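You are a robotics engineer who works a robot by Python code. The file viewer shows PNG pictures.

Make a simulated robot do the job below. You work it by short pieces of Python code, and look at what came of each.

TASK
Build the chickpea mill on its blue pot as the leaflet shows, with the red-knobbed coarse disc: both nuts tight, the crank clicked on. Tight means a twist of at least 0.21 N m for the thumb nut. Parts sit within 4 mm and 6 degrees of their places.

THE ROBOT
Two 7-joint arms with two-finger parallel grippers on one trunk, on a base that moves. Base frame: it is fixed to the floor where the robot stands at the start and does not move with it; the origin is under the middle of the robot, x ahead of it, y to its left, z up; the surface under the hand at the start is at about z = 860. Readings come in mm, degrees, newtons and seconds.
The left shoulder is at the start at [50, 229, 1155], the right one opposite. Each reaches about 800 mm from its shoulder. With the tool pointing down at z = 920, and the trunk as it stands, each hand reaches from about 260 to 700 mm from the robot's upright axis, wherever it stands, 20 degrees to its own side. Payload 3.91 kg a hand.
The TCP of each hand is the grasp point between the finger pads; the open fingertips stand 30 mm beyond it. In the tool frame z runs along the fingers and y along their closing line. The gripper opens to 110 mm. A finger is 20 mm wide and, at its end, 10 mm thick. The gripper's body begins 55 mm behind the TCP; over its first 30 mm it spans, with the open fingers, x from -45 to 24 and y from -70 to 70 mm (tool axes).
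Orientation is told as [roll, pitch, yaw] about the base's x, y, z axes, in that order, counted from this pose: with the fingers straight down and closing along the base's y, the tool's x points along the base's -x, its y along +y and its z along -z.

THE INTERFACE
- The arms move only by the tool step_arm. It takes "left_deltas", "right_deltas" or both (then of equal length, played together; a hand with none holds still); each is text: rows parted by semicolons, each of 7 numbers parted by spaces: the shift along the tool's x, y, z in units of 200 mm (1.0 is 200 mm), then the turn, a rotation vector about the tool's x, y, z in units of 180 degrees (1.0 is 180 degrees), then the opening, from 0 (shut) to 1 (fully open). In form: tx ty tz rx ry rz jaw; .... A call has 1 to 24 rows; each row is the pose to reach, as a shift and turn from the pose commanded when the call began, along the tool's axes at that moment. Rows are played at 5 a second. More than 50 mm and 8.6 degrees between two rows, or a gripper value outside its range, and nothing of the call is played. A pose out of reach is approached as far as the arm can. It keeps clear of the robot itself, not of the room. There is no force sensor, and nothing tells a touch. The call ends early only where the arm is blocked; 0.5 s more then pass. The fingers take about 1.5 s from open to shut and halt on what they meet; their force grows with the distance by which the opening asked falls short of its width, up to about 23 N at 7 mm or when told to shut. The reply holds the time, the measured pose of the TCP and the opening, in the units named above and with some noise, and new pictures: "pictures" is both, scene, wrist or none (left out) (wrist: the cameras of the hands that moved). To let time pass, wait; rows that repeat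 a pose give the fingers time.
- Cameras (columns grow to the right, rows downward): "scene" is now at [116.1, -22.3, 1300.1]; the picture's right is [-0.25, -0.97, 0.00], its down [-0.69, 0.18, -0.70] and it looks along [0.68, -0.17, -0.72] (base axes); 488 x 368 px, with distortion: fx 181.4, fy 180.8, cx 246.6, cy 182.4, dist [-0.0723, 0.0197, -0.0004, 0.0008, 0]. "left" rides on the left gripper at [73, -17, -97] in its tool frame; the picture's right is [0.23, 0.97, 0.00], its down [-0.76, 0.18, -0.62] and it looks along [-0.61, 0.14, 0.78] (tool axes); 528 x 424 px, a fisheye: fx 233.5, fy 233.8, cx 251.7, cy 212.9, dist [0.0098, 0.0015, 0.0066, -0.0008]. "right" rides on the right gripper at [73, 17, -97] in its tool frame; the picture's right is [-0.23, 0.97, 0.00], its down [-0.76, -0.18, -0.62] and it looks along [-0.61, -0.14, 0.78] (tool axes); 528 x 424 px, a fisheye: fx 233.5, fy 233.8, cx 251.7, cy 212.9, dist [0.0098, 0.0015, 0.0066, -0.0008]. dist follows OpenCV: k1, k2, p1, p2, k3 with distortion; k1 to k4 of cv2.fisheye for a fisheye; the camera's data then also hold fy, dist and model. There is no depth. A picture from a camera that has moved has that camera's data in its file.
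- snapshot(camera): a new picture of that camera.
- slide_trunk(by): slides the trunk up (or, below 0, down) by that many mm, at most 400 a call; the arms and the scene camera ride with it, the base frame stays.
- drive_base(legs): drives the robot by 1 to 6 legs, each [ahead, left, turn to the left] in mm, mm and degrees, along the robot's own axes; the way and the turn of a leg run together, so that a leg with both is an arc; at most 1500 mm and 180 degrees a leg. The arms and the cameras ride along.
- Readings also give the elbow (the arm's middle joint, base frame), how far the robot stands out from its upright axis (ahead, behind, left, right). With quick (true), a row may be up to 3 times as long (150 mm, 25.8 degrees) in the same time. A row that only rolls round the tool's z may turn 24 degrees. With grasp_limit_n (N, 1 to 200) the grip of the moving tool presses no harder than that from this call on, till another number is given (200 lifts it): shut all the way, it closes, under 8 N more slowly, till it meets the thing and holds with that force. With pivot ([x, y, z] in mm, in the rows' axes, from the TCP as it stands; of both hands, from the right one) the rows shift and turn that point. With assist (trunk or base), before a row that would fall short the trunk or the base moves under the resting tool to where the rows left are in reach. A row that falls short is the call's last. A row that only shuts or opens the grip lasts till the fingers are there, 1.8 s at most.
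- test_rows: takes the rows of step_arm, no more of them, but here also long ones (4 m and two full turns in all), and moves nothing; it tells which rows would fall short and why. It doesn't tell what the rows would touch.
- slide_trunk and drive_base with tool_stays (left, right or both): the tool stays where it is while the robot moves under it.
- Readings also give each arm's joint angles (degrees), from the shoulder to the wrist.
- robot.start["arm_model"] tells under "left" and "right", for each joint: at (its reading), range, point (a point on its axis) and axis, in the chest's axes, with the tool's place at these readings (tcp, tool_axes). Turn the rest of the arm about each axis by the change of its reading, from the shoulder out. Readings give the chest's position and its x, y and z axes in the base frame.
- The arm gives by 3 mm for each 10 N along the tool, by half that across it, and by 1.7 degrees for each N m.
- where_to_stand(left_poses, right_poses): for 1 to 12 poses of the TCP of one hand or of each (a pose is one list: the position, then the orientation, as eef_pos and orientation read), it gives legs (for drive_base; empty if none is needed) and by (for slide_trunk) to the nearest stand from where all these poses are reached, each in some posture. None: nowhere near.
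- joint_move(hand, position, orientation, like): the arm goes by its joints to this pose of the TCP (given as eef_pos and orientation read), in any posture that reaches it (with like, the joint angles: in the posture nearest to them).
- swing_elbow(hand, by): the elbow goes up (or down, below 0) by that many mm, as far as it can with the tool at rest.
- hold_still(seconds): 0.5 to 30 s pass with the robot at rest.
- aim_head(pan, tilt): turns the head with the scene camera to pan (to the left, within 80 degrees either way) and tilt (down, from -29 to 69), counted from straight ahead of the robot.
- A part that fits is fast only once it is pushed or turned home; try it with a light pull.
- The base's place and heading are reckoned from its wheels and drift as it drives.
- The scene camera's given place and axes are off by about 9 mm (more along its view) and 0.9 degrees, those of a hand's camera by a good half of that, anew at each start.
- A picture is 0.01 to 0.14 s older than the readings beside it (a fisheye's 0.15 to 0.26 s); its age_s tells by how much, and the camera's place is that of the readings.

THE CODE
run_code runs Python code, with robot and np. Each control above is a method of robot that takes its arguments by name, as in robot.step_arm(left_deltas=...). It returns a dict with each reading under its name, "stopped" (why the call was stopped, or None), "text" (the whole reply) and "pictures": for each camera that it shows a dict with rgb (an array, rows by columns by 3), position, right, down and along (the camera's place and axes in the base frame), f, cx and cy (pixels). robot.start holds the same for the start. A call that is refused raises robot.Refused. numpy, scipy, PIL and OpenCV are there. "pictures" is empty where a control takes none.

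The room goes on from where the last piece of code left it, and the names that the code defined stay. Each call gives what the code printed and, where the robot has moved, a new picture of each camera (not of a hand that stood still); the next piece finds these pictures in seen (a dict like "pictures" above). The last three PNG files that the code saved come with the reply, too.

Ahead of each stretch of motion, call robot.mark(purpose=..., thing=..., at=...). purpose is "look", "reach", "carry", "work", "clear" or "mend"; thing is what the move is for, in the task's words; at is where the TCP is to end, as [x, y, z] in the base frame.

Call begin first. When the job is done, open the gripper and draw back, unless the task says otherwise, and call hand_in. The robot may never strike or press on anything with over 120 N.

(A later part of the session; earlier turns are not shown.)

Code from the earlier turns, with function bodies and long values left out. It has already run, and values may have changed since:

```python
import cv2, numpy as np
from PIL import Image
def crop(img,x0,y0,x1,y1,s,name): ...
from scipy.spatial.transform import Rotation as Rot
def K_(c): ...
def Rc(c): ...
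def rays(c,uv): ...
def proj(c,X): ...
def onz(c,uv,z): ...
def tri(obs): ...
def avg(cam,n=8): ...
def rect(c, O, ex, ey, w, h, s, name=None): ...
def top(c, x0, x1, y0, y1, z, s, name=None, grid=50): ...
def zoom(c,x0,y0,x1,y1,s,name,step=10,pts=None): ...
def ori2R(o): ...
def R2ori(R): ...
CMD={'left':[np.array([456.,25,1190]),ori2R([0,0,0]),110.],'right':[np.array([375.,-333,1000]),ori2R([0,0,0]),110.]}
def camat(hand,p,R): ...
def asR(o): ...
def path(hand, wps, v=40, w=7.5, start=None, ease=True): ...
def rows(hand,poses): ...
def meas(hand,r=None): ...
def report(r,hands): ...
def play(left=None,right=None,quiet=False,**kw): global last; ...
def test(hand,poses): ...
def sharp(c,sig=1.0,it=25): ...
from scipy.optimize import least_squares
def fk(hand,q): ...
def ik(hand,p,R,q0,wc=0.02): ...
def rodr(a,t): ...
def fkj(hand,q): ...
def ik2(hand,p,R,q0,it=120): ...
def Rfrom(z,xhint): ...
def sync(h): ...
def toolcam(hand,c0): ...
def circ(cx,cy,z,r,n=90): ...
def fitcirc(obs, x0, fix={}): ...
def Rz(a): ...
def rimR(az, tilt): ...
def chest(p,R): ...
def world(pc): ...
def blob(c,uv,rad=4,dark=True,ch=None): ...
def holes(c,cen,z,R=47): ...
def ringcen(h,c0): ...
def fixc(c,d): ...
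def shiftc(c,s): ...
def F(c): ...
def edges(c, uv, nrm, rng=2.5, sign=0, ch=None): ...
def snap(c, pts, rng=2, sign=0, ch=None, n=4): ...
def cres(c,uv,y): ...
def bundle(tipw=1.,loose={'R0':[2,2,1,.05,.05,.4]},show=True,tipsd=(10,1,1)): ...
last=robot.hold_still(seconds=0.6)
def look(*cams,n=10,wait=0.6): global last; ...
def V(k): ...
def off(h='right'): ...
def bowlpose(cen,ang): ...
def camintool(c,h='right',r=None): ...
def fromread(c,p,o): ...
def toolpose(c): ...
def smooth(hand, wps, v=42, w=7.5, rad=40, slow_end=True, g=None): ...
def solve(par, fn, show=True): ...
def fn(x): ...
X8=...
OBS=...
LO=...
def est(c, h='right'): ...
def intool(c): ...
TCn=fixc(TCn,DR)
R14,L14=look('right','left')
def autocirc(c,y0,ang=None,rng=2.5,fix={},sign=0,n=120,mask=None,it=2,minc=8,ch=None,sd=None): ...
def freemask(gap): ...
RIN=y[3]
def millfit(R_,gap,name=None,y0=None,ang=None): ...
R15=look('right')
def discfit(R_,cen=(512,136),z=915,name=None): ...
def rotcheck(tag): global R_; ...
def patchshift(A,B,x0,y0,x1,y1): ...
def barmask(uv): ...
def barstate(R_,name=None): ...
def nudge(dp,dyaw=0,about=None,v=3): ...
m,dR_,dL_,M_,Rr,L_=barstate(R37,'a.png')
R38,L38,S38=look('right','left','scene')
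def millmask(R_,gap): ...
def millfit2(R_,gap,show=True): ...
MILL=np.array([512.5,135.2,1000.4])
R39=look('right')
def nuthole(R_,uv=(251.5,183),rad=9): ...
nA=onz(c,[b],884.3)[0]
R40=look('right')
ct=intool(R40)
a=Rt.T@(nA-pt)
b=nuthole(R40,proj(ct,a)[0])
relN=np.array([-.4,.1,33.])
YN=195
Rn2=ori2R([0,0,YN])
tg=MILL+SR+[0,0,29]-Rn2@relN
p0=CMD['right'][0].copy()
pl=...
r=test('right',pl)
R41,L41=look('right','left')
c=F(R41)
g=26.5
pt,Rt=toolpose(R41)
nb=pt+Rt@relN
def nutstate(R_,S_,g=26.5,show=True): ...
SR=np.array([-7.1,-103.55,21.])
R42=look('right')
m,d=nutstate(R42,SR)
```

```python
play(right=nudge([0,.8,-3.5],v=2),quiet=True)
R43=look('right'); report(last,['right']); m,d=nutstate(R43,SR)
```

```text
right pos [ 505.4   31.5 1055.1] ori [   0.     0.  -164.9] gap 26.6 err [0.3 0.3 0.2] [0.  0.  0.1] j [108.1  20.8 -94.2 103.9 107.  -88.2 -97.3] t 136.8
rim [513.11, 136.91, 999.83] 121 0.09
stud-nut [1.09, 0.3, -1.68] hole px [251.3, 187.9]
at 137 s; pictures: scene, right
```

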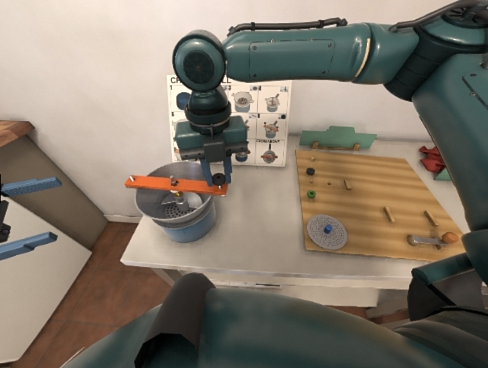

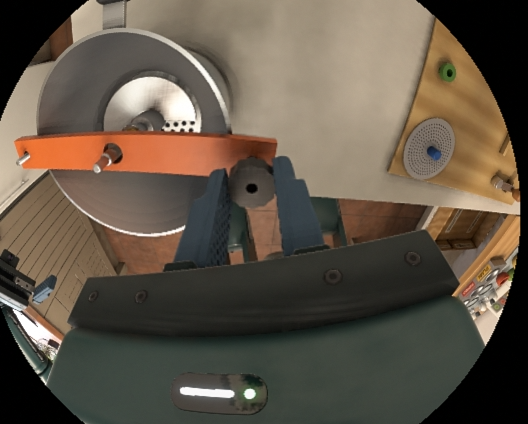

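```python
def track(R_,gap,name=None,prior=None,show=False,tilt=False):
    # mill pose in a frame that is upright and rides with the tool: rim centre (from the TCP) and the bar's direction
    pt,Rt=toolpose(R_); yaw=R2ori(Rt)[2]; Ru=ori2R([0,0,yaw]); c=dict(R_); c['position']=Ru@TCn['position']; c['right'],c['down'],c['along']=(Ru@Rc(TCn)).T
    m0=(MILL if prior is None else prior)-pt; fm=freemask(gap); th=BARYAW
    dirs=lambda th:(np.array([np.cos(np.radians(th)),np.sin(np.radians(th)),0]),np.array([-np.sin(np.radians(th)),np.cos(np.radians(th)),0]))
    nrm,al=dirs(th)
    def clear(uv): # not behind a held nut or the like
        return fm(uv)&(np.hypot(uv[:,0]-251.5,(uv[:,1]-182)*.9)>31)
    y,e,r=autocirc(c,[*m0,RIN],None,4,{3:RIN},sign=1,mask=lambda uv:clear(uv)&(np.abs((onz(c,uv,m0[2]+3)-m0)@nrm)>24),it=3,minc=5,n=240); m=y[:3]
    o=0.; E=[]
    for it in range(3):
        nrm,al=dirs(th); E=[]
        for s in (1,-1):
            side=s*((c['position']-m)@nrm-o)>15; z=0 if side else 7
            t=np.r_[np.arange(-116,-30,3.),np.arange(32,118,3.)]; Q=m+nrm*(o+s*15)+al*t[:,None]+[0,0,z]; uv=proj(c,Q); tg=proj(c,Q+al)-uv; tg/=np.linalg.norm(tg,axis=1)[:,None]
            n_=np.c_[tg[:,1],-tg[:,0]]; n_*=np.sign(((proj(c,Q+nrm*s)-uv)*n_).sum(1))[:,None]
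            ee,g,ok=edges(c,uv,n_,4 if it==0 else 2,-1,[1,-1,0]); ok&=(g>15)&clear(uv)&(uv[:,1]>3)&(np.hypot(uv[:,0]-251.7,uv[:,1]-212.9)<255); E.append((s,z,ee[ok]))
        def f(x):
            nrm,al=dirs(x[1]); return np.concatenate([((onz(c,ee,m[2]+z)-m)@nrm-x[0]-s*15-s*x[2])*233/np.linalg.norm(onz(c,ee,m[2]+z)-c['position'],axis=1) for s,z,ee in E if len(ee)]+[[x[2]*2]])
        sol=least_squares(f,[o,th,0],loss='cauchy',f_scale=.3); o,th,w=sol.x
    if show: print('rim rel',np.round(m,2).tolist(),len(e),round(r,2),'bar off %.2f yaw %.2f dw %.2f'%(o,th,w),[len(a[2]) for a in E],'res %.2f'%np.median(np.abs(sol.fun)),'abs',np.round(m+pt,1).tolist())
    if name: zoom(R_,0,0,528,290,2.7,name,20,np.vstack([e]+[a[2] for a in E]))
    return dict(m=m,th=th,o=o,c=c,Ru=Ru,dirs=dirs(th),pt=pt,n=len(e))
BARYAW=-4.0
for R_ in (R41,R42,R43):
    T_=track(R_,26.5,'a.png',show=True); nrm,al=T_['dirs']
    print('  stud-nut',np.round(T_['m']-al*103.9+[0,0,21]-T_['Ru']@relN,2).tolist())
    if R_ is R41: s=onz(T_['c'],[[254.3,156.5]],T_['m'][2]+21)[0]-T_['m']; print('  seen stud',s@nrm,s@al)
T_=track(R38,46,show=True); nrm,al=T_['dirs']; s=onz(T_['c'],[blob(R38,[218.2,36.6],5,dark=False,ch=[0,0,1])],T_['m'][2]+21)[0]-T_['m']; print('  seen stud',s@nrm,s@al)
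```

```text
rim rel [5.95, 101.65, -82.89] 162 0.09 bar off 0.07 yaw -4.00 dw -0.50 [47, 46] res 0.24 abs [513.1, 135.3, 1000.3]
  stud-nut [-0.94, -1.79, -28.89]
  seen stud -0.35310432288681504 -103.91761623807992
rim rel [6.72, 104.63, -59.6] 162 0.09 bar off 0.61 yaw -3.94 dw 0.07 [37, 41] res 0.15 abs [513.1, 135.8, 999.6]
  stud-nut [-0.06, 1.17, -5.6]
rim rel [7.85, 103.62, -56.07] 161 0.09 bar off 0.59 yaw -4.00 dw 0.09 [37, 41] res 0.11 abs [513.1, 136.8, 999.4]
  stud-nut [0.95, 0.18, -2.07]
rim rel [1.22, 18.52, -77.22] 138 0.11 bar off 1.20 yaw -3.96 dw -0.04 [43, 50] res 0.12 abs [512.1, 134.3, 1001.6]
  seen stud 0.09395750201217934 -103.56850265736166
at 137 s; pictures: a.png
```

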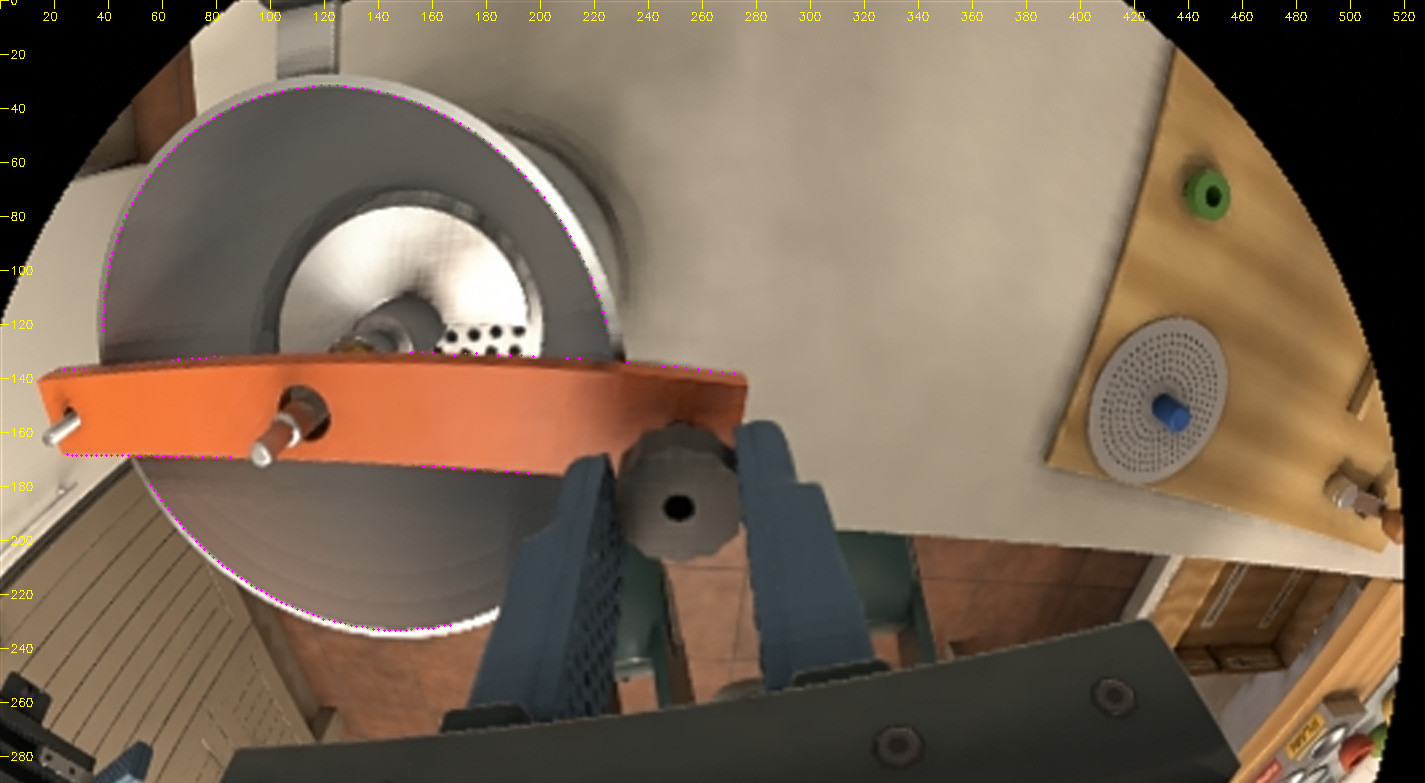

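```python
def nutinfo(sgn,gap=26.5,tag='',cams=('right',)):
    global R_,L_,T_
    out=look(*cams); R_=out if len(cams)==1 else out[0]
    if len(cams)>1: L_=out[1]
    T_=track(R_,gap); nrm,al=T_['dirs']; s=T_['m']+sgn*al*103.8-nrm*.15+[0,0,21]; hp=nuthole(R_,[251.3,187.9])
    d=s-T_['Ru']@relN; p,R=meas('right'); er=np.degrees(Rot.from_matrix(R@CMD['right'][1].T).as_rotvec())
    print(tag,'stud-nut',np.round(d,2).tolist(),'hole px',np.round(hp,1).tolist(),'mill',np.round(T_['m']+T_['pt'],1).tolist(),'yaw %.2f'%T_['th'],'n',T_['n'],'| err',np.round(p-CMD['right'][0],1).tolist(),np.round(er,2).tolist(),'gap',last['right_finger_gap'],'j7',last['right_joint angles'][6])
    return d
play(right=nudge([.4,.1,-5],v=1.7),quiet=True)
d=nutinfo(-1,cams=('right','left')); print(CMD['right'][0])
```

```text
stud-nut [-0.1, -0.55, 4.03] hole px [251.3, 187.9] mill [512.3, 134.9, 998.7] yaw -3.92 n 158 | err [0.0, 0.3, -0.5] [0.0, 0.0, 0.1] gap 26.6 j7 -97.3
[ 505.5   31.3 1049.9]
at 138 s; pictures: scene, right
```

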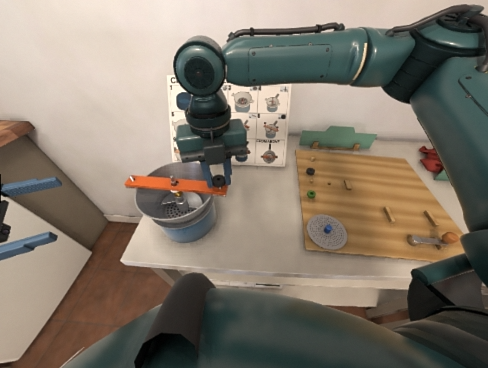

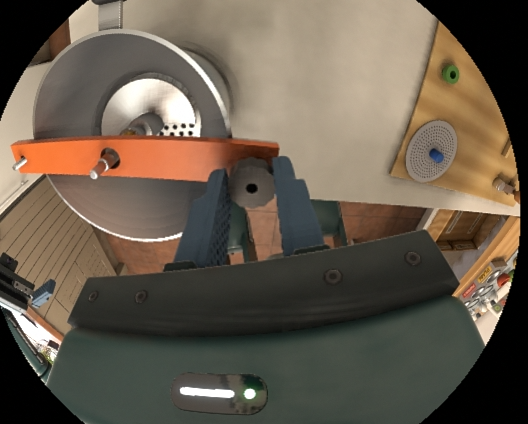

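```python
La=L_
play(right=nudge([0,0,-3],v=1.5),quiet=True)
d=nutinfo(-1,cams=('right','left')); print(CMD['right'][0])
print('left lug shift',patchshift(La,L_,180,122,215,156))
zoom(L_,255,65,315,120,12,'b.png',10)
```

```text
stud-nut [-0.15, -0.36, 6.72] hole px [251.3, 188.1] mill [513.0, 136.2, 998.8] yaw -3.68 n 159 | err [0.7, 0.6, -0.9] [-0.03, 0.1, 0.1] gap 26.6 j7 -97.3
[ 505.5   31.3 1046.9]
left lug shift (np.float64(0.0), np.float64(0.0), 1.0)
at 140 s; pictures: scene, b.png
```

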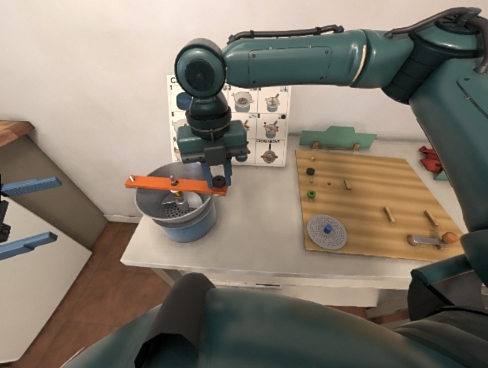

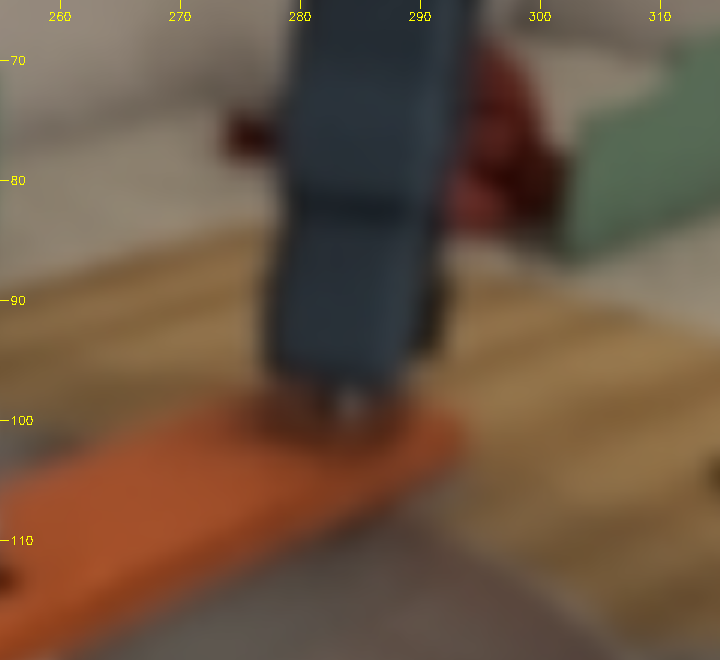

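```python
play(right=nudge([0,0,-2],v=1.),quiet=True)
d=nutinfo(-1,cams=('right','left')); print(CMD['right'][0])
print('left lug shift',patchshift(La,L_,180,122,215,156))
zoom(R_,200,120,310,220,9,'a.png',10)
```

```text
stud-nut [0.09, 0.38, 7.99] hole px [251.3, 187.9] mill [513.9, 135.6, 999.3] yaw -3.58 n 161 | err [1.7, -1.8, 0.2] [0.1, 0.03, 0.1] gap 26.6 j7 -97.3
[ 505.5   31.3 1044.9]
left lug shift (np.float64(0.0), np.float64(0.0), 0.99)
at 141 s; pictures: scene, a.png
```

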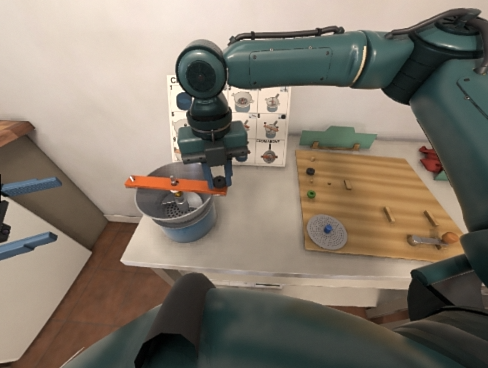

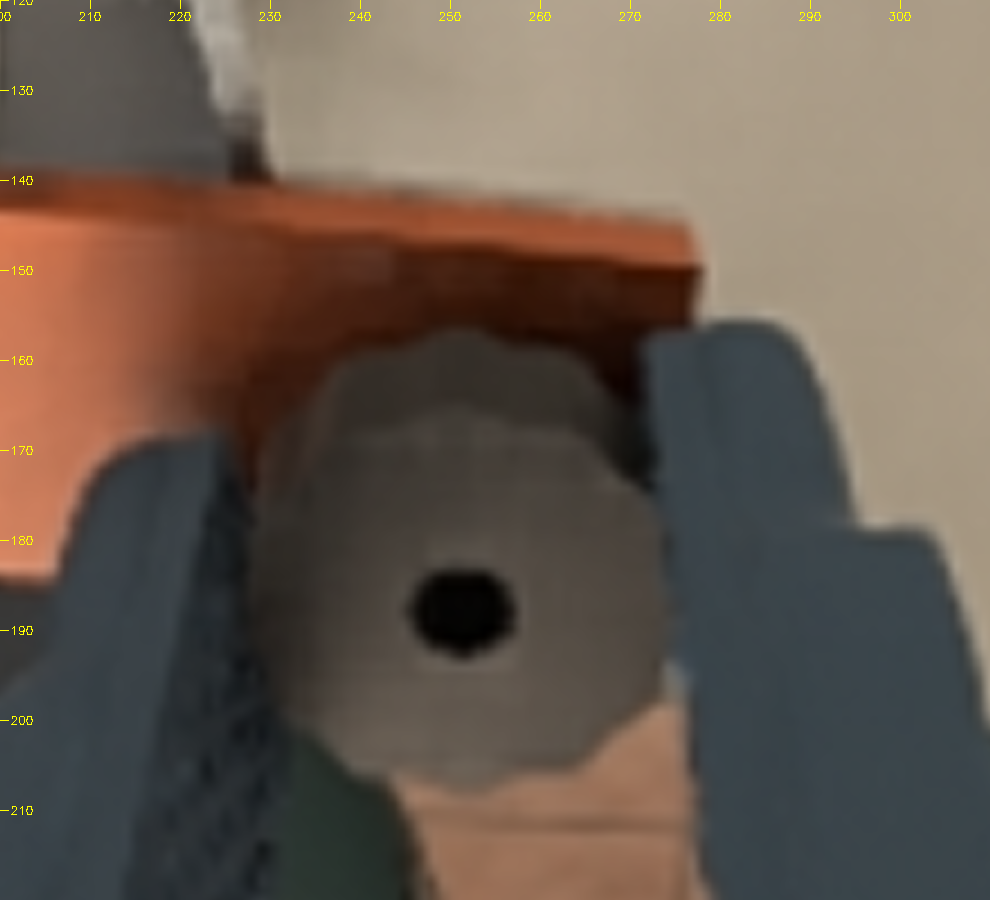

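```python
play(right=nudge([0,0,-2],v=1.),quiet=True)
d=nutinfo(-1,cams=('right','left')); print(CMD['right'][0])
print('left lug shift',patchshift(La,L_,180,122,215,156))
```

```text
stud-nut [0.24, -0.06, 9.76] hole px [251.3, 187.8] mill [512.6, 136.3, 999.1] yaw -3.60 n 158 | err [0.8, -0.2, -0.2] [0.1, 0.03, 0.1] gap 26.6 j7 -97.2
[ 505.5   31.3 1042.9]
left lug shift (np.float64(0.0), np.float64(0.0), 0.99)
at 143 s; pictures: scene
```

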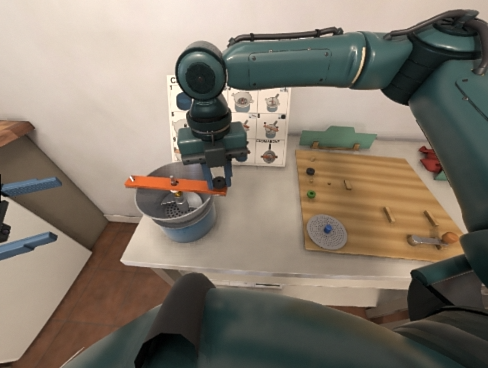

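```python
Sx=avg('scene',20); a=zoom(sharp(Sx,.6,8),300,160,345,205,14,None)
def bright(im,g=.55): return (255*(im/255.)**g).astype(np.uint8)
b=bright(zoom(R40,140,185,195,240,630/55,None))
Image.fromarray(np.hstack([a,b[:630,:630]])).save('a.png')
a=bright(zoom(R15,0,205,50,265,11,None)); b=bright(zoom(R14,20,180,70,240,11,None))
Image.fromarray(np.hstack([a,b])).save('b.png')
Image.fromarray(bright(zoom(Sx,200,165,240,200,20,None),.7)).save('c.png')
```

```text
at 143 s; pictures: a.png, b.png, c.png
```

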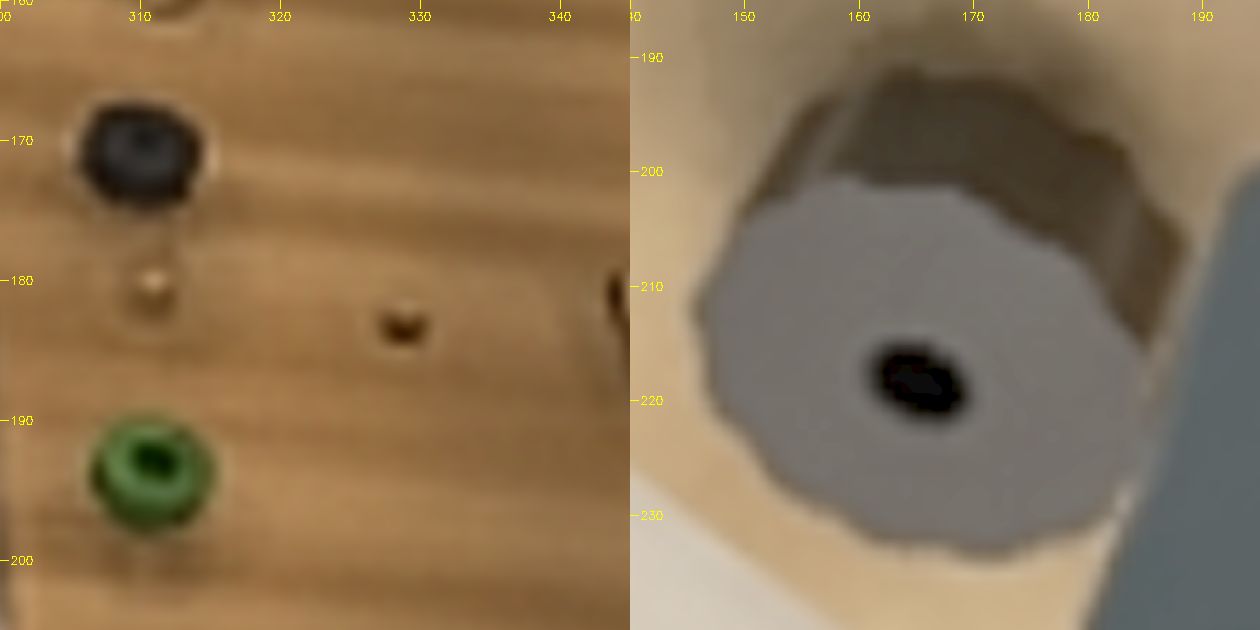

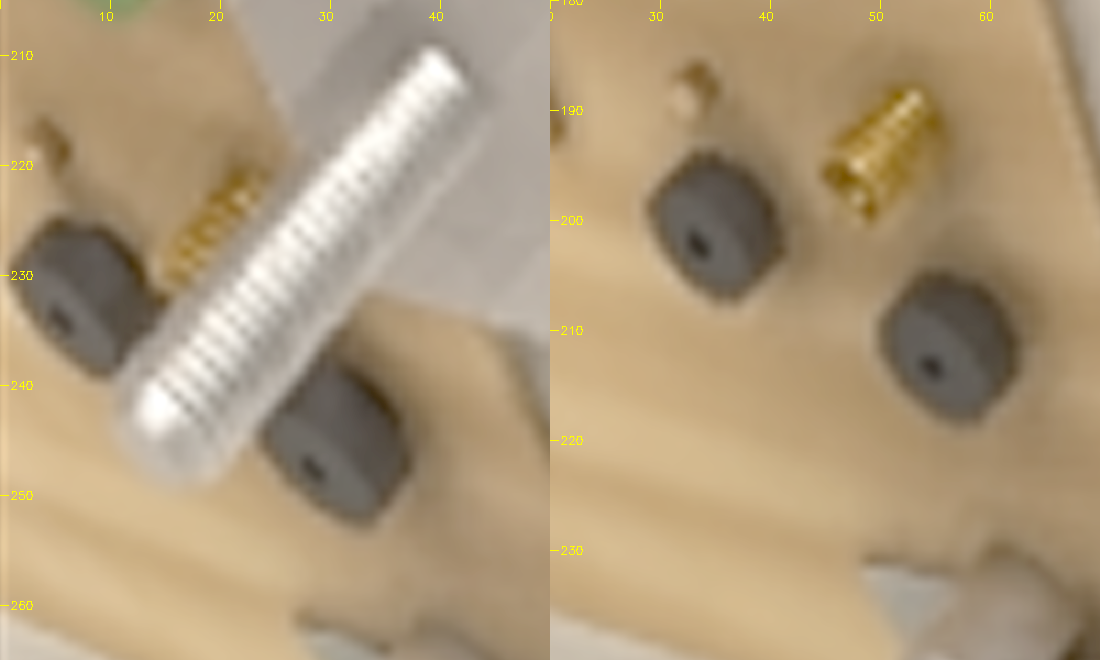

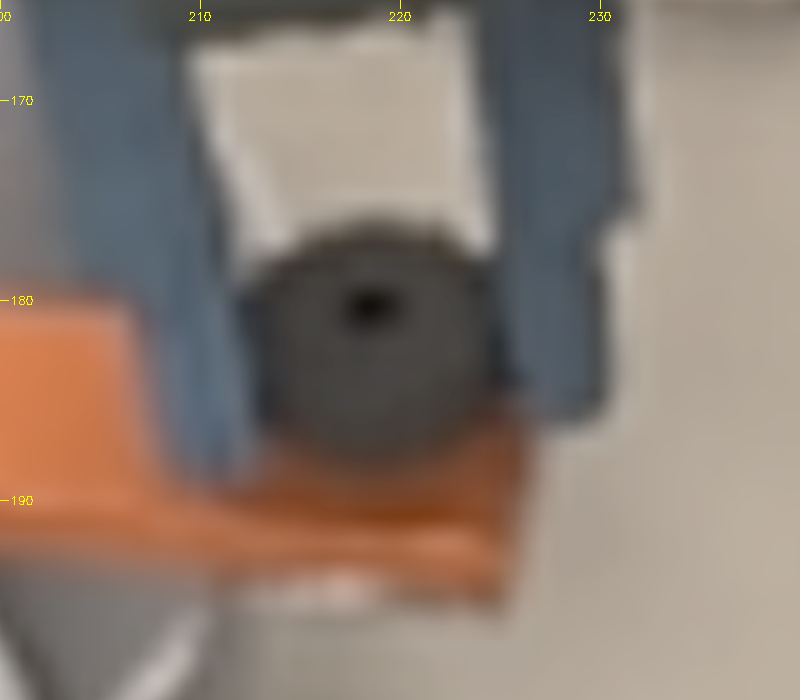

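```python
play(right=nudge([0,0,-2],v=1.),quiet=True)
d=nutinfo(-1,cams=('right','left')); print(CMD['right'][0])
print('left lug shift',patchshift(La,L_,180,122,215,156))
```

```text
stud-nut [0.09, -0.06, 9.5] hole px [251.3, 187.8] mill [512.5, 136.2, 998.9] yaw -3.64 n 158 | err [0.8, -0.3, 1.8] [0.25, -0.14, 0.1] gap 26.6 j7 -97.2
[ 505.5   31.3 1040.9]
left lug shift (np.float64(0.0), np.float64(0.0), 0.99)
at 144 s; pictures: scene
```

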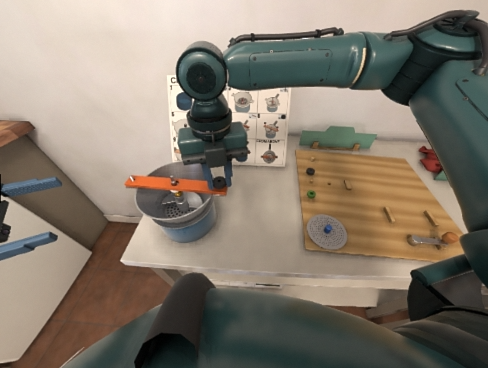

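```python
def roll(deg,gap=None,step=22,pre=None,post=None,quiet=True,**kw):
    # pure roll about the tool's z in one call; pre/post: openings for rows before and after
    global last
    p,R,g0=CMD['right']; g=g0 if gap is None else gap; n=int(np.ceil(abs(deg)/step)); s=[]
    if pre is not None: s.append('0 0 0 0 0 0 %.4f'%(pre/110))
    for i in range(1,n+1): s.append('0 0 0 0 0 %.6f %.4f'%(deg*i/n/180,g/110))
    if post is not None: s.append('0 0 0 0 0 %.6f %.4f'%(deg/180,post/110)); g=post
    if kw.pop('dry',False): print(robot.test_rows(right_deltas='; '.join(s))['text']); return
    last=robot.step_arm(right_deltas='; '.join(s),**kw)
    CMD['right']=[p,R@Rot.from_euler('z',deg,degrees=True).as_matrix(),g]
    if last['stopped'] or 'short' in last['text'] or 'out of reach' in last['text']: print(last['text'])
    if not quiet: report(last,['right'])
roll(255,dry=True)
robot.mark(purpose='work',thing='first thumb nut',at=list(CMD['right'][0]))
roll(255,step=18,quiet=False)
d=nutinfo(-1,cams=('right','left')); print('left lug shift',patchshift(La,L_,180,122,215,156))
track(R_,26.5,'a.png',show=True); print(last['text'])
```

```text
every row is in reach
right pos [ 505.    32.  1042.6] ori [ -0.1  -0.1 -60.4] gap 26.6 err [-0.5  0.7  1.7] [-0.1  0.  -0.4] j [ 133.9   10.8 -125.7  104.3  131.5  -61.8  144.3] t 147.2
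 stud-nut [-0.37, 0.64, 11.62] hole px [251.1, 188.4] mill [512.2, 136.6, 1000.5] yaw -4.09 n 104 | err [-0.5, 0.7, 1.7] [-0.14, 0.04, -0.4] gap 26.6 j7 144.3
left lug shift (np.float64(-0.25), np.float64(-0.25), 0.99)
rim rel [7.47, 103.87, -42.38] 104 0.09 bar off 1.10 yaw -4.09 dw -0.04 [17, 23] res 0.09 abs [512.2, 136.6, 1000.5]
clock: 147.8
left_eef_pos: [396.4, 339.9, 1049.6]
left_orientation: [-59.2, 78.3, 60.7]
left_finger_gap: 110.2
left_joint angles: [73.4, 95.5, -91.3, 109.9, -1.4, 59.6, -116.6]
left_elbow: [14.0, 482.4, 1158.3]
right_eef_pos: [505.0, 32.0, 1042.6]
right_orientation: [-0.1, -0.1, -60.4]
right_finger_gap: 26.6
right_joint angles: [134.0, 10.8, -125.7, 104.3, 131.5, -61.8, 144.3]
right_elbow: [461.2, -234.2, 1361.9]
trunk travel left (down, up): [-378.0, 125.0]
robot x, y, heading: [118.0, -48.5, 15.5]
stands out: [453.0, 295.0, 593.0, 333.0]
chest position: [119.6, -49.8, 1156.7]
chest axes: [[0.9633, 0.2685, 0.0003], [-0.2685, 0.9633, 0.0001], [-0.0003, -0.0001, 1.0]]
head pan, tilt: [-14.5, 45.7]
at 148 s; pictures: scene, right, a.png
```

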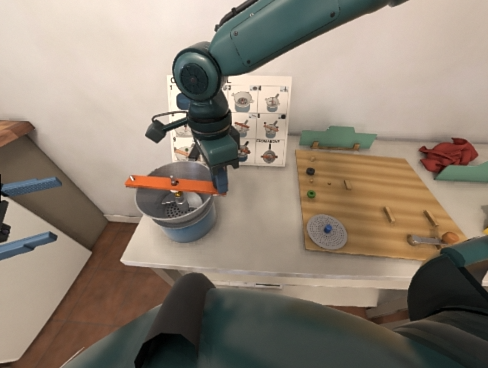

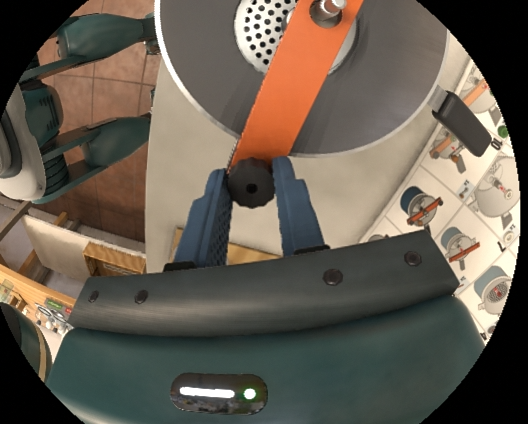

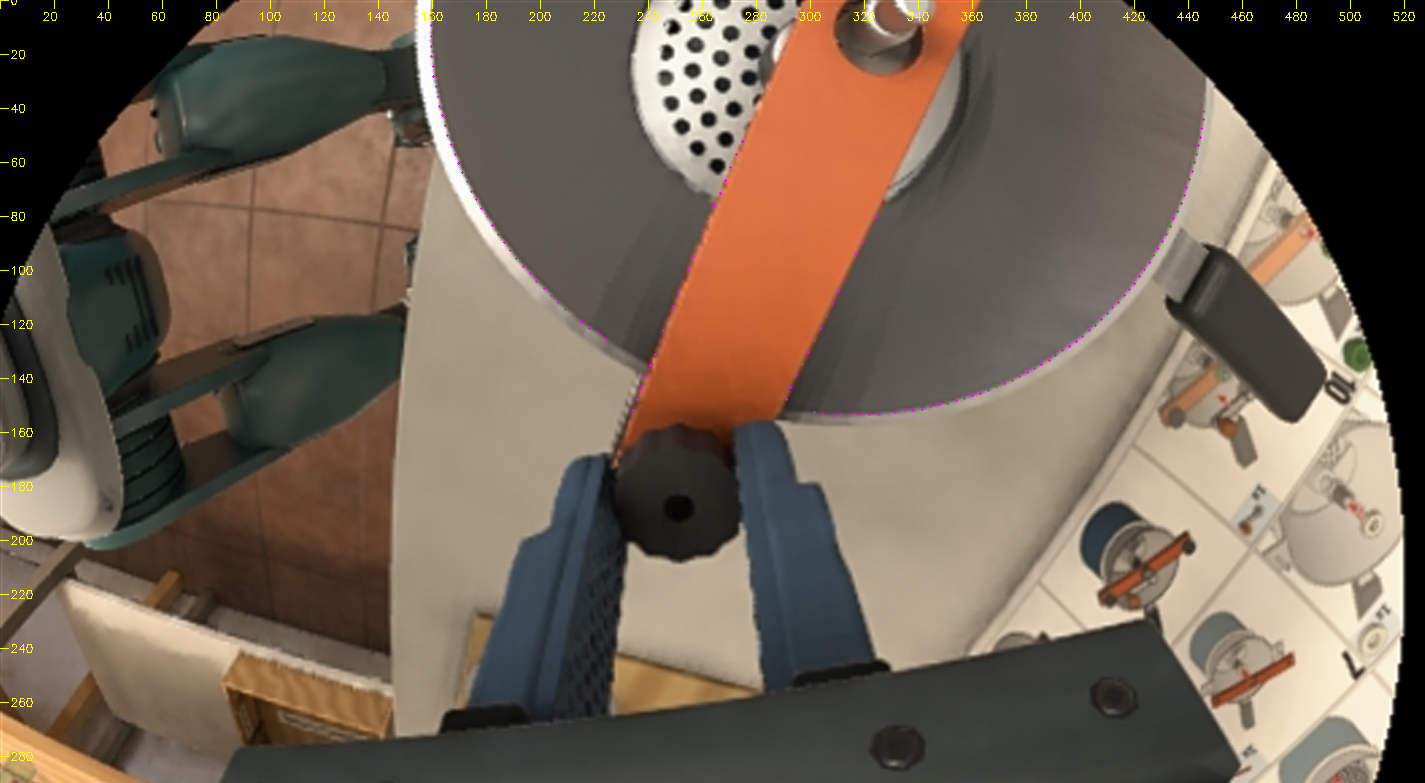

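```python
roll(-300,gap=40,pre=40,step=23,quiet=False)
def freenut(sgn,gap=40,name=None):
    global R_,L_,T_
    R_,L_=look('right','left'); T_=track(R_,gap,show=True); nrm,al=T_['dirs']; s=T_['m']+sgn*al*103.8-nrm*.15
    hp=nuthole(R_,proj(T_['c'],s+[0,0,26])[0]); ray=rays(T_['c'],[hp])[0]; P0=T_['c']['position']
    t=((s-P0)[:2]@ray[:2])/(ray[:2]@ray[:2]); X=P0+t*ray
    print('nut top over the rim %.2f'%(X[2]-s[2]),'side miss',np.round((X-s)[:2],2).tolist(),'stud from TCP',np.round(s[:2],2).tolist(),'nut top under TCP %.2f'%-X[2],'hole px',np.round(hp,1).tolist())
    if name: zoom(R_,200,130,310,230,8,name,10)
    return s,X
s,X=freenut(-1,name='a.png')
zoom(L_,255,65,315,120,12,'b.png',10)
```

```text
right pos [ 505.1   31.2 1040.2] ori [   0.    -0.3 -119.9] gap 40.5 err [-0.4 -0.1 -0.7] [-0.3  0.1  0.1] j [ 104.    20.8  -92.1  104.2  103.6  -89.9 -141.4] t 151.5
rim rel [7.76, 103.85, -40.73] 109 0.13 bar off 0.35 yaw -4.01 dw 0.03 [15, 21] res 0.08 abs [511.8, 136.7, 1000.4]
nut top over the rim 28.16 side miss [-0.1, 0.09] stud from TCP [0.36, 0.31] nut top under TCP 12.57 hole px [250.8, 190.6]
at 152 s; pictures: scene, right, a.png, b.png
```

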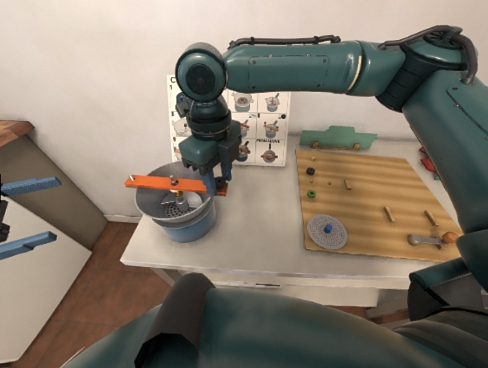

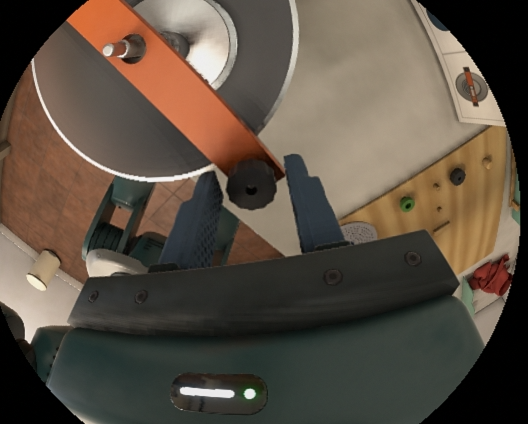

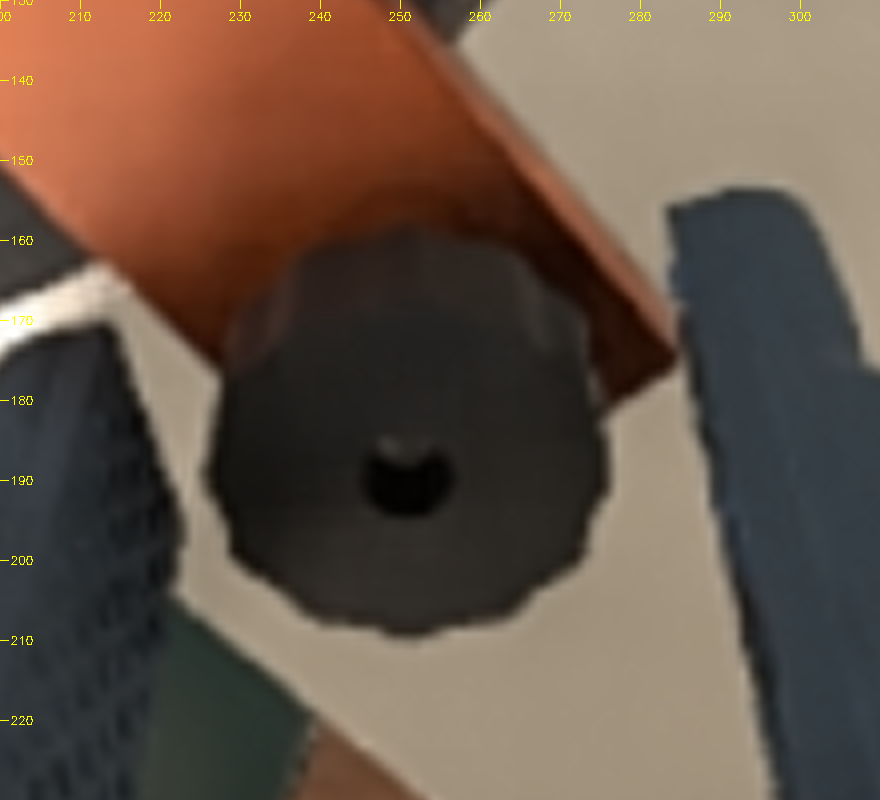

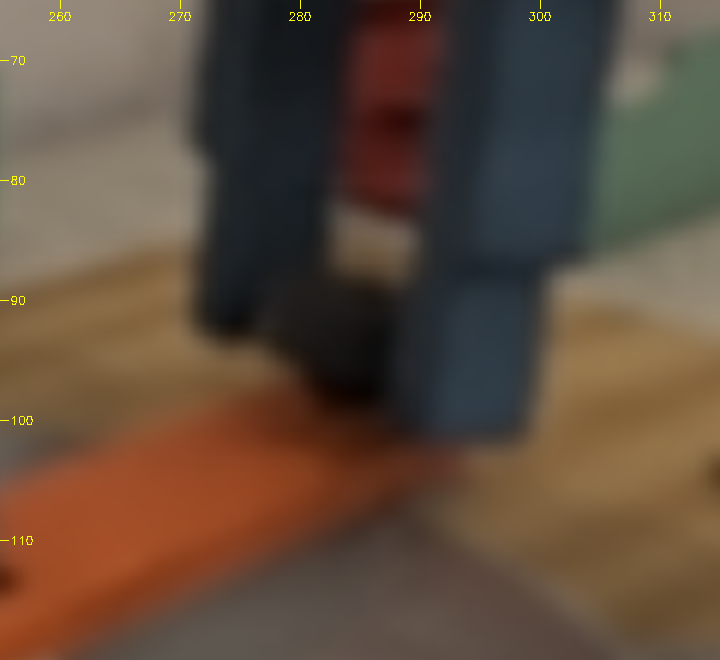

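```python
def lobes(R_,z=None,show=False):
    # centre and lobe phase of the nut's top face in the tool frame, from its far outline
    ct=intool(R_); z=15. if z is None else z; cen=np.array([0.,0.])
    a=np.radians(np.arange(118,243,2.5)); 
    for it in range(3):
        v=np.c_[np.cos(a),np.sin(a),0*a]; Q=np.r_[cen,z]+v*13.9; uv=proj(ct,Q); n_=proj(ct,Q+v*.1)-uv; n_/=np.linalg.norm(n_,axis=1)[:,None]
        e,g,ok=edges(ct,uv,n_,4 if it==0 else 2.5,1); X=onz(ct,e,z)[:,:2]; ok&=g>8
        def f(x):
            d=X[ok]-x[:2]; t=np.arctan2(d[:,1],d[:,0]); return np.hypot(*d.T)-13.9-x[2]*np.cos(12*t)-x[3]*np.sin(12*t)
        s=least_squares(f,[*cen,0,0],loss='cauchy',f_scale=.2); cen=s.x[:2]
    ph=np.degrees(np.arctan2(s.x[3],s.x[2]))/12
    return cen,ph,np.hypot(*s.x[2:])
def nutpic(R_,s=5): return bright(zoom(R_,215,145,290,220,s,None,0),.6)
print(lobes(R_),lobes(R41))
NP=[nutpic(R_)]
def stroke(deg=300,force=4,step=20):
    global last
    last=robot.step_arm(right_deltas='0 0 0 0 0 0 0',grasp_limit_n=force); CMD['right'][2]=0
    A=look('right',n=6,wait=.5); g0=last['right_finger_gap']
    roll(deg,step=step)
    d=nutinfo(-1 if CMD['right'][0][1]<135 else 1); a,b=lobes(A),lobes(R_)
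    print('  gap',g0,'lobe phase %.1f -> %.1f'%(a[1],b[1]),'centre',a[0].round(1),b[0].round(1),'amp %.2f %.2f'%(a[2],b[2]))
    NP.extend([nutpic(A),nutpic(R_)]); Image.fromarray(np.hstack(NP[-3:])).save('a.png')
stroke()
```

```text
(array([-0.6, -0.2]), np.float64(12.424995008976056), np.float64(0.3401684699075394)) (array([ 0.5, -0. ]), np.float64(9.963474422194956), np.float64(0.28828306968275086))
 stud-nut [-0.22, 0.31, 13.05] hole px [251.1, 189.5] mill [513.5, 135.2, 1000.0] yaw -3.91 n 104 | err [1.0, 0.3, -0.8] [0.12, 0.19, 0.5] gap 27.1 j7 144.5
  gap 27.2 lobe phase 12.5 -> 12.6 centre [-0.6  0.1] [-0.2  0.1] amp 0.35 0.39
at 158 s; pictures: scene, right, a.png
```

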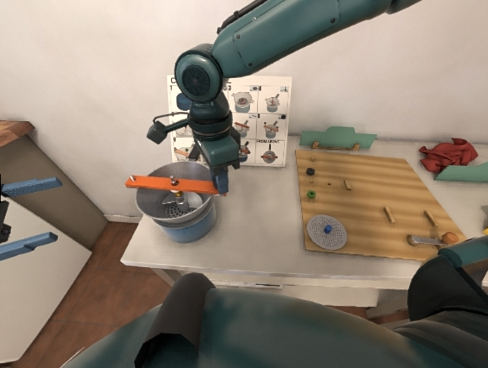

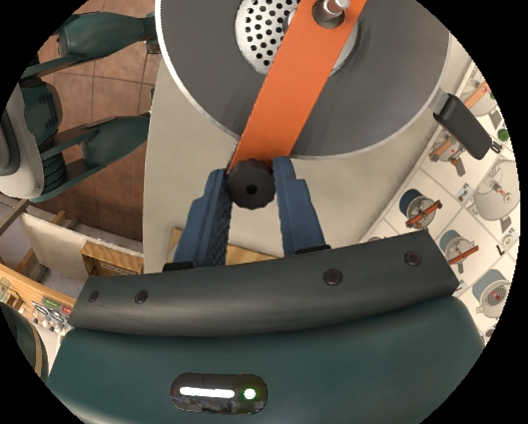

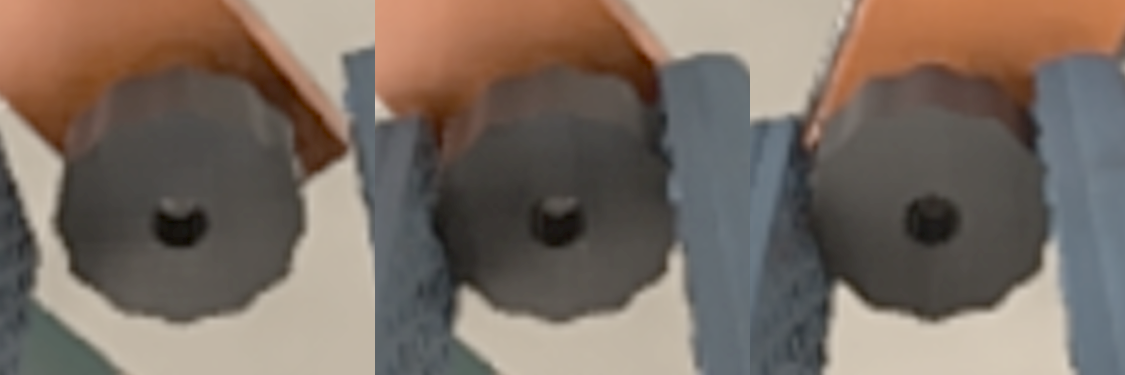

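```python
def freenut(sgn,gap=40,name=None):
    global R_,L_,T_
    R_,L_=look('right','left',wait=.5); T_=track(R_,gap); nrm,al=T_['dirs']; s=T_['m']+sgn*al*103.8-nrm*.15
    cen,ph,amp=lobes(R_); hp=proj(intool(R_),[*cen,15.])[0]; ray=rays(T_['c'],[hp])[0]; P0=T_['c']['position']
    t=((s-P0)[:2]@ray[:2])/(ray[:2]@ray[:2]); X=P0+t*ray
    print('nut top over rim %.2f'%(X[2]-s[2]),'stud from TCP',np.round(s,2).tolist(),'phase %.1f'%ph,'mill',np.round(T_['m']+T_['pt'],1).tolist(),'yaw %.2f'%T_['th'])
    NP.append(nutpic(R_)); return s,X
def back(deg,sgn):
    roll(-deg,gap=38,pre=38,step=23,grasp_limit_n=200); return freenut(sgn,38)
s,X=back(305,-1); stroke(305)
```

```text
nut top over rim 26.27 stud from TCP [0.83, -0.28, -40.48] phase -13.2 mill [513.8, 137.6, 1000.3] yaw -3.93
 stud-nut [-0.22, 0.63, 14.53] hole px [251.0, 190.4] mill [512.6, 133.9, 999.3] yaw -3.84 n 103 | err [1.6, -0.4, -2.1] [0.12, 0.19, 0.0] gap 26.8 j7 145.4
  gap 26.9 lobe phase -12.8 -> 13.8 centre [-0.3  0.1] [-0.2  0.1] amp 0.38 0.42
at 170 s; pictures: scene, a.png
```

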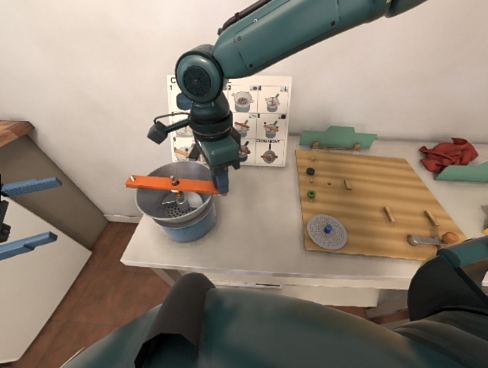

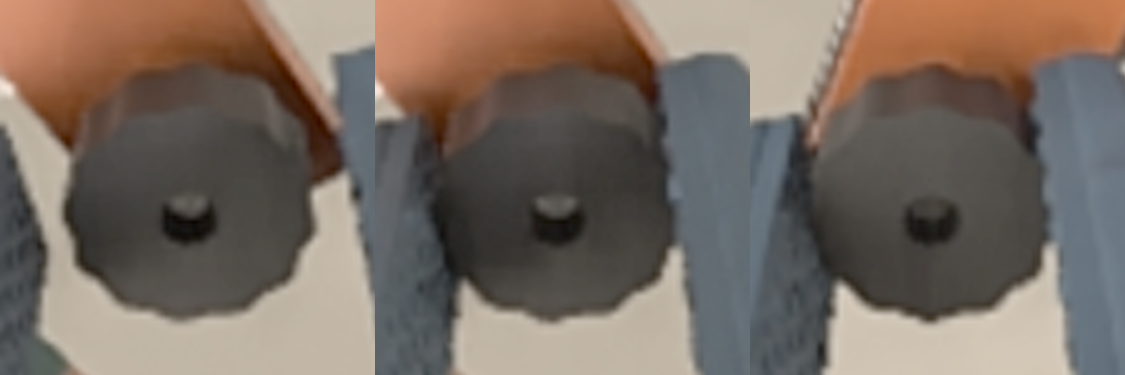

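```python
s,X=back(298,-1)
Image.fromarray(np.hstack([NP[0],NP[3],NP[-1]])).resize((1687,562),Image.BICUBIC).save('a.png')
Image.fromarray(bright(zoom(L_,265,75,305,110,20,None),.7)).save('b.png')
```

```text
nut top over rim 25.53 stud from TCP [0.79, -0.65, -40.99] phase 12.6 mill [513.7, 134.3, 999.4] yaw -3.88
at 174 s; pictures: scene, right, a.png, b.png
```

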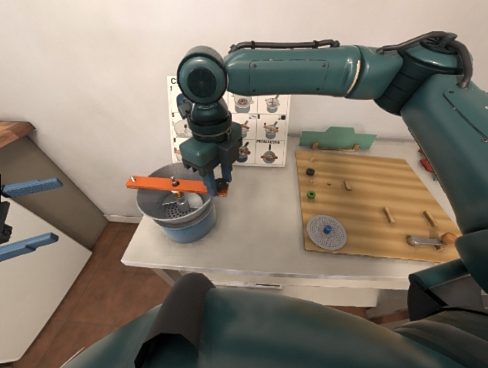

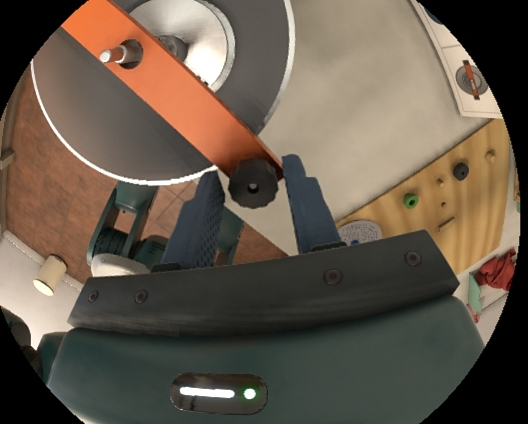

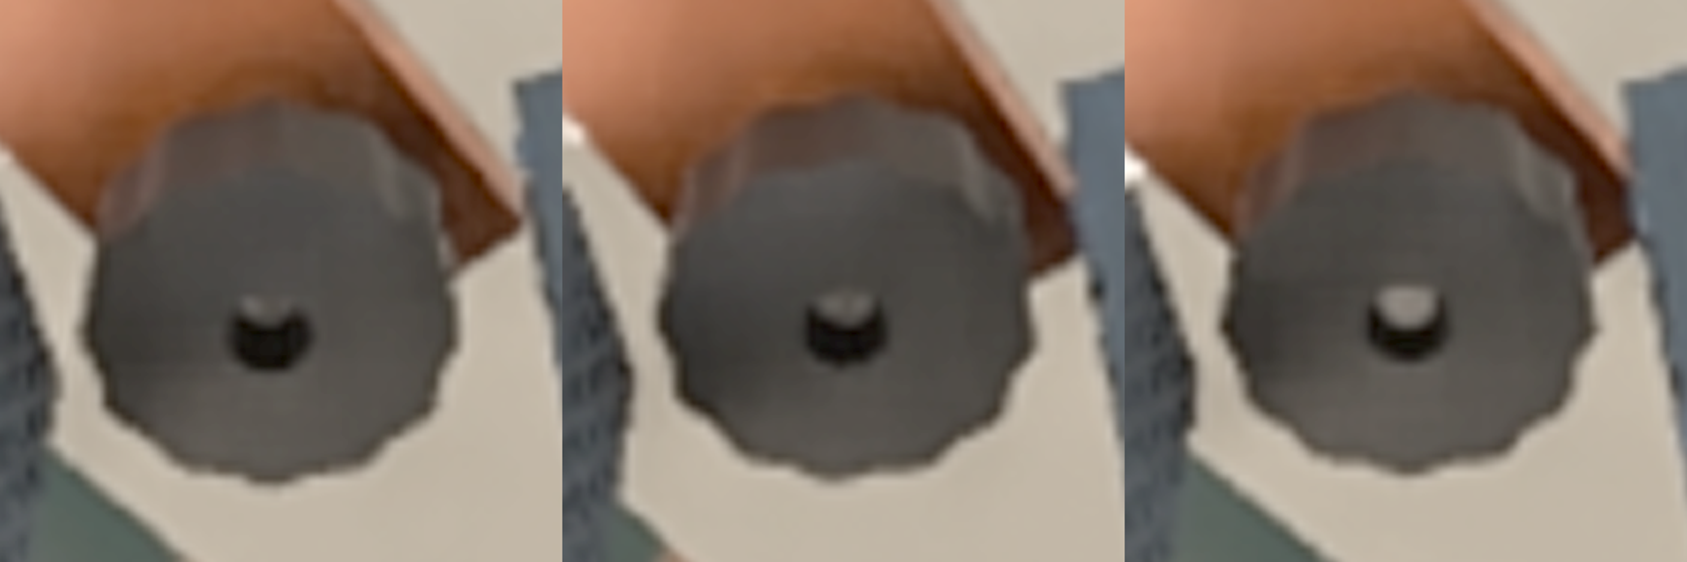

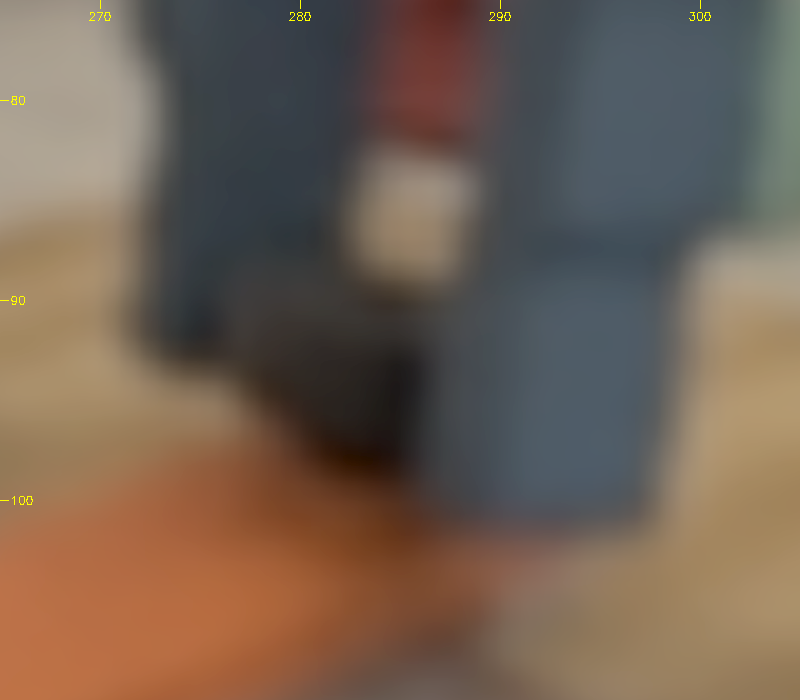

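```python
stroke(303); s,X=back(301,-1)
print(X[2]-s[2])
if X[2]-s[2]<25.1:
    stroke(303); s,X=back(301,-1)
Image.fromarray(np.hstack([NP[-7],NP[-4],NP[-1]])).resize((1687,562),Image.BICUBIC).save('a.png')
```

```text
stud-nut [0.04, 0.07, 13.87] hole px [250.2, 191.5] mill [513.2, 134.8, 1000.4] yaw -4.09 n 104 | err [-0.2, -0.4, -0.6] [-0.04, 0.09, -0.0] gap 27.2 j7 150.0
  gap 27.1 lobe phase 12.4 -> 11.9 centre [0.2 0.3] [0.2 0.3] amp 0.36 0.34
nut top over rim 24.34 stud from TCP [0.6, -0.69, -41.37] phase 12.5 mill [513.5, 134.7, 999.6] yaw -3.90
24.33941753144805
 stud-nut [0.15, 0.48, 13.53] hole px [249.1, 190.6] mill [514.9, 134.5, 999.7] yaw -4.17 n 103 | err [1.7, -1.5, -0.1] [0.05, 0.13, -0.1] gap 27.4 j7 152.5
  gap 27.1 lobe phase 12.7 -> -8.5 centre [0.8 0.4] [1.6 0.5] amp 0.38 0.41
nut top over rim 23.18 stud from TCP [0.05, -0.35, -41.07] phase -7.6 mill [514.8, 136.2, 1000.6] yaw -4.14
at 195 s; pictures: scene, right, a.png
```

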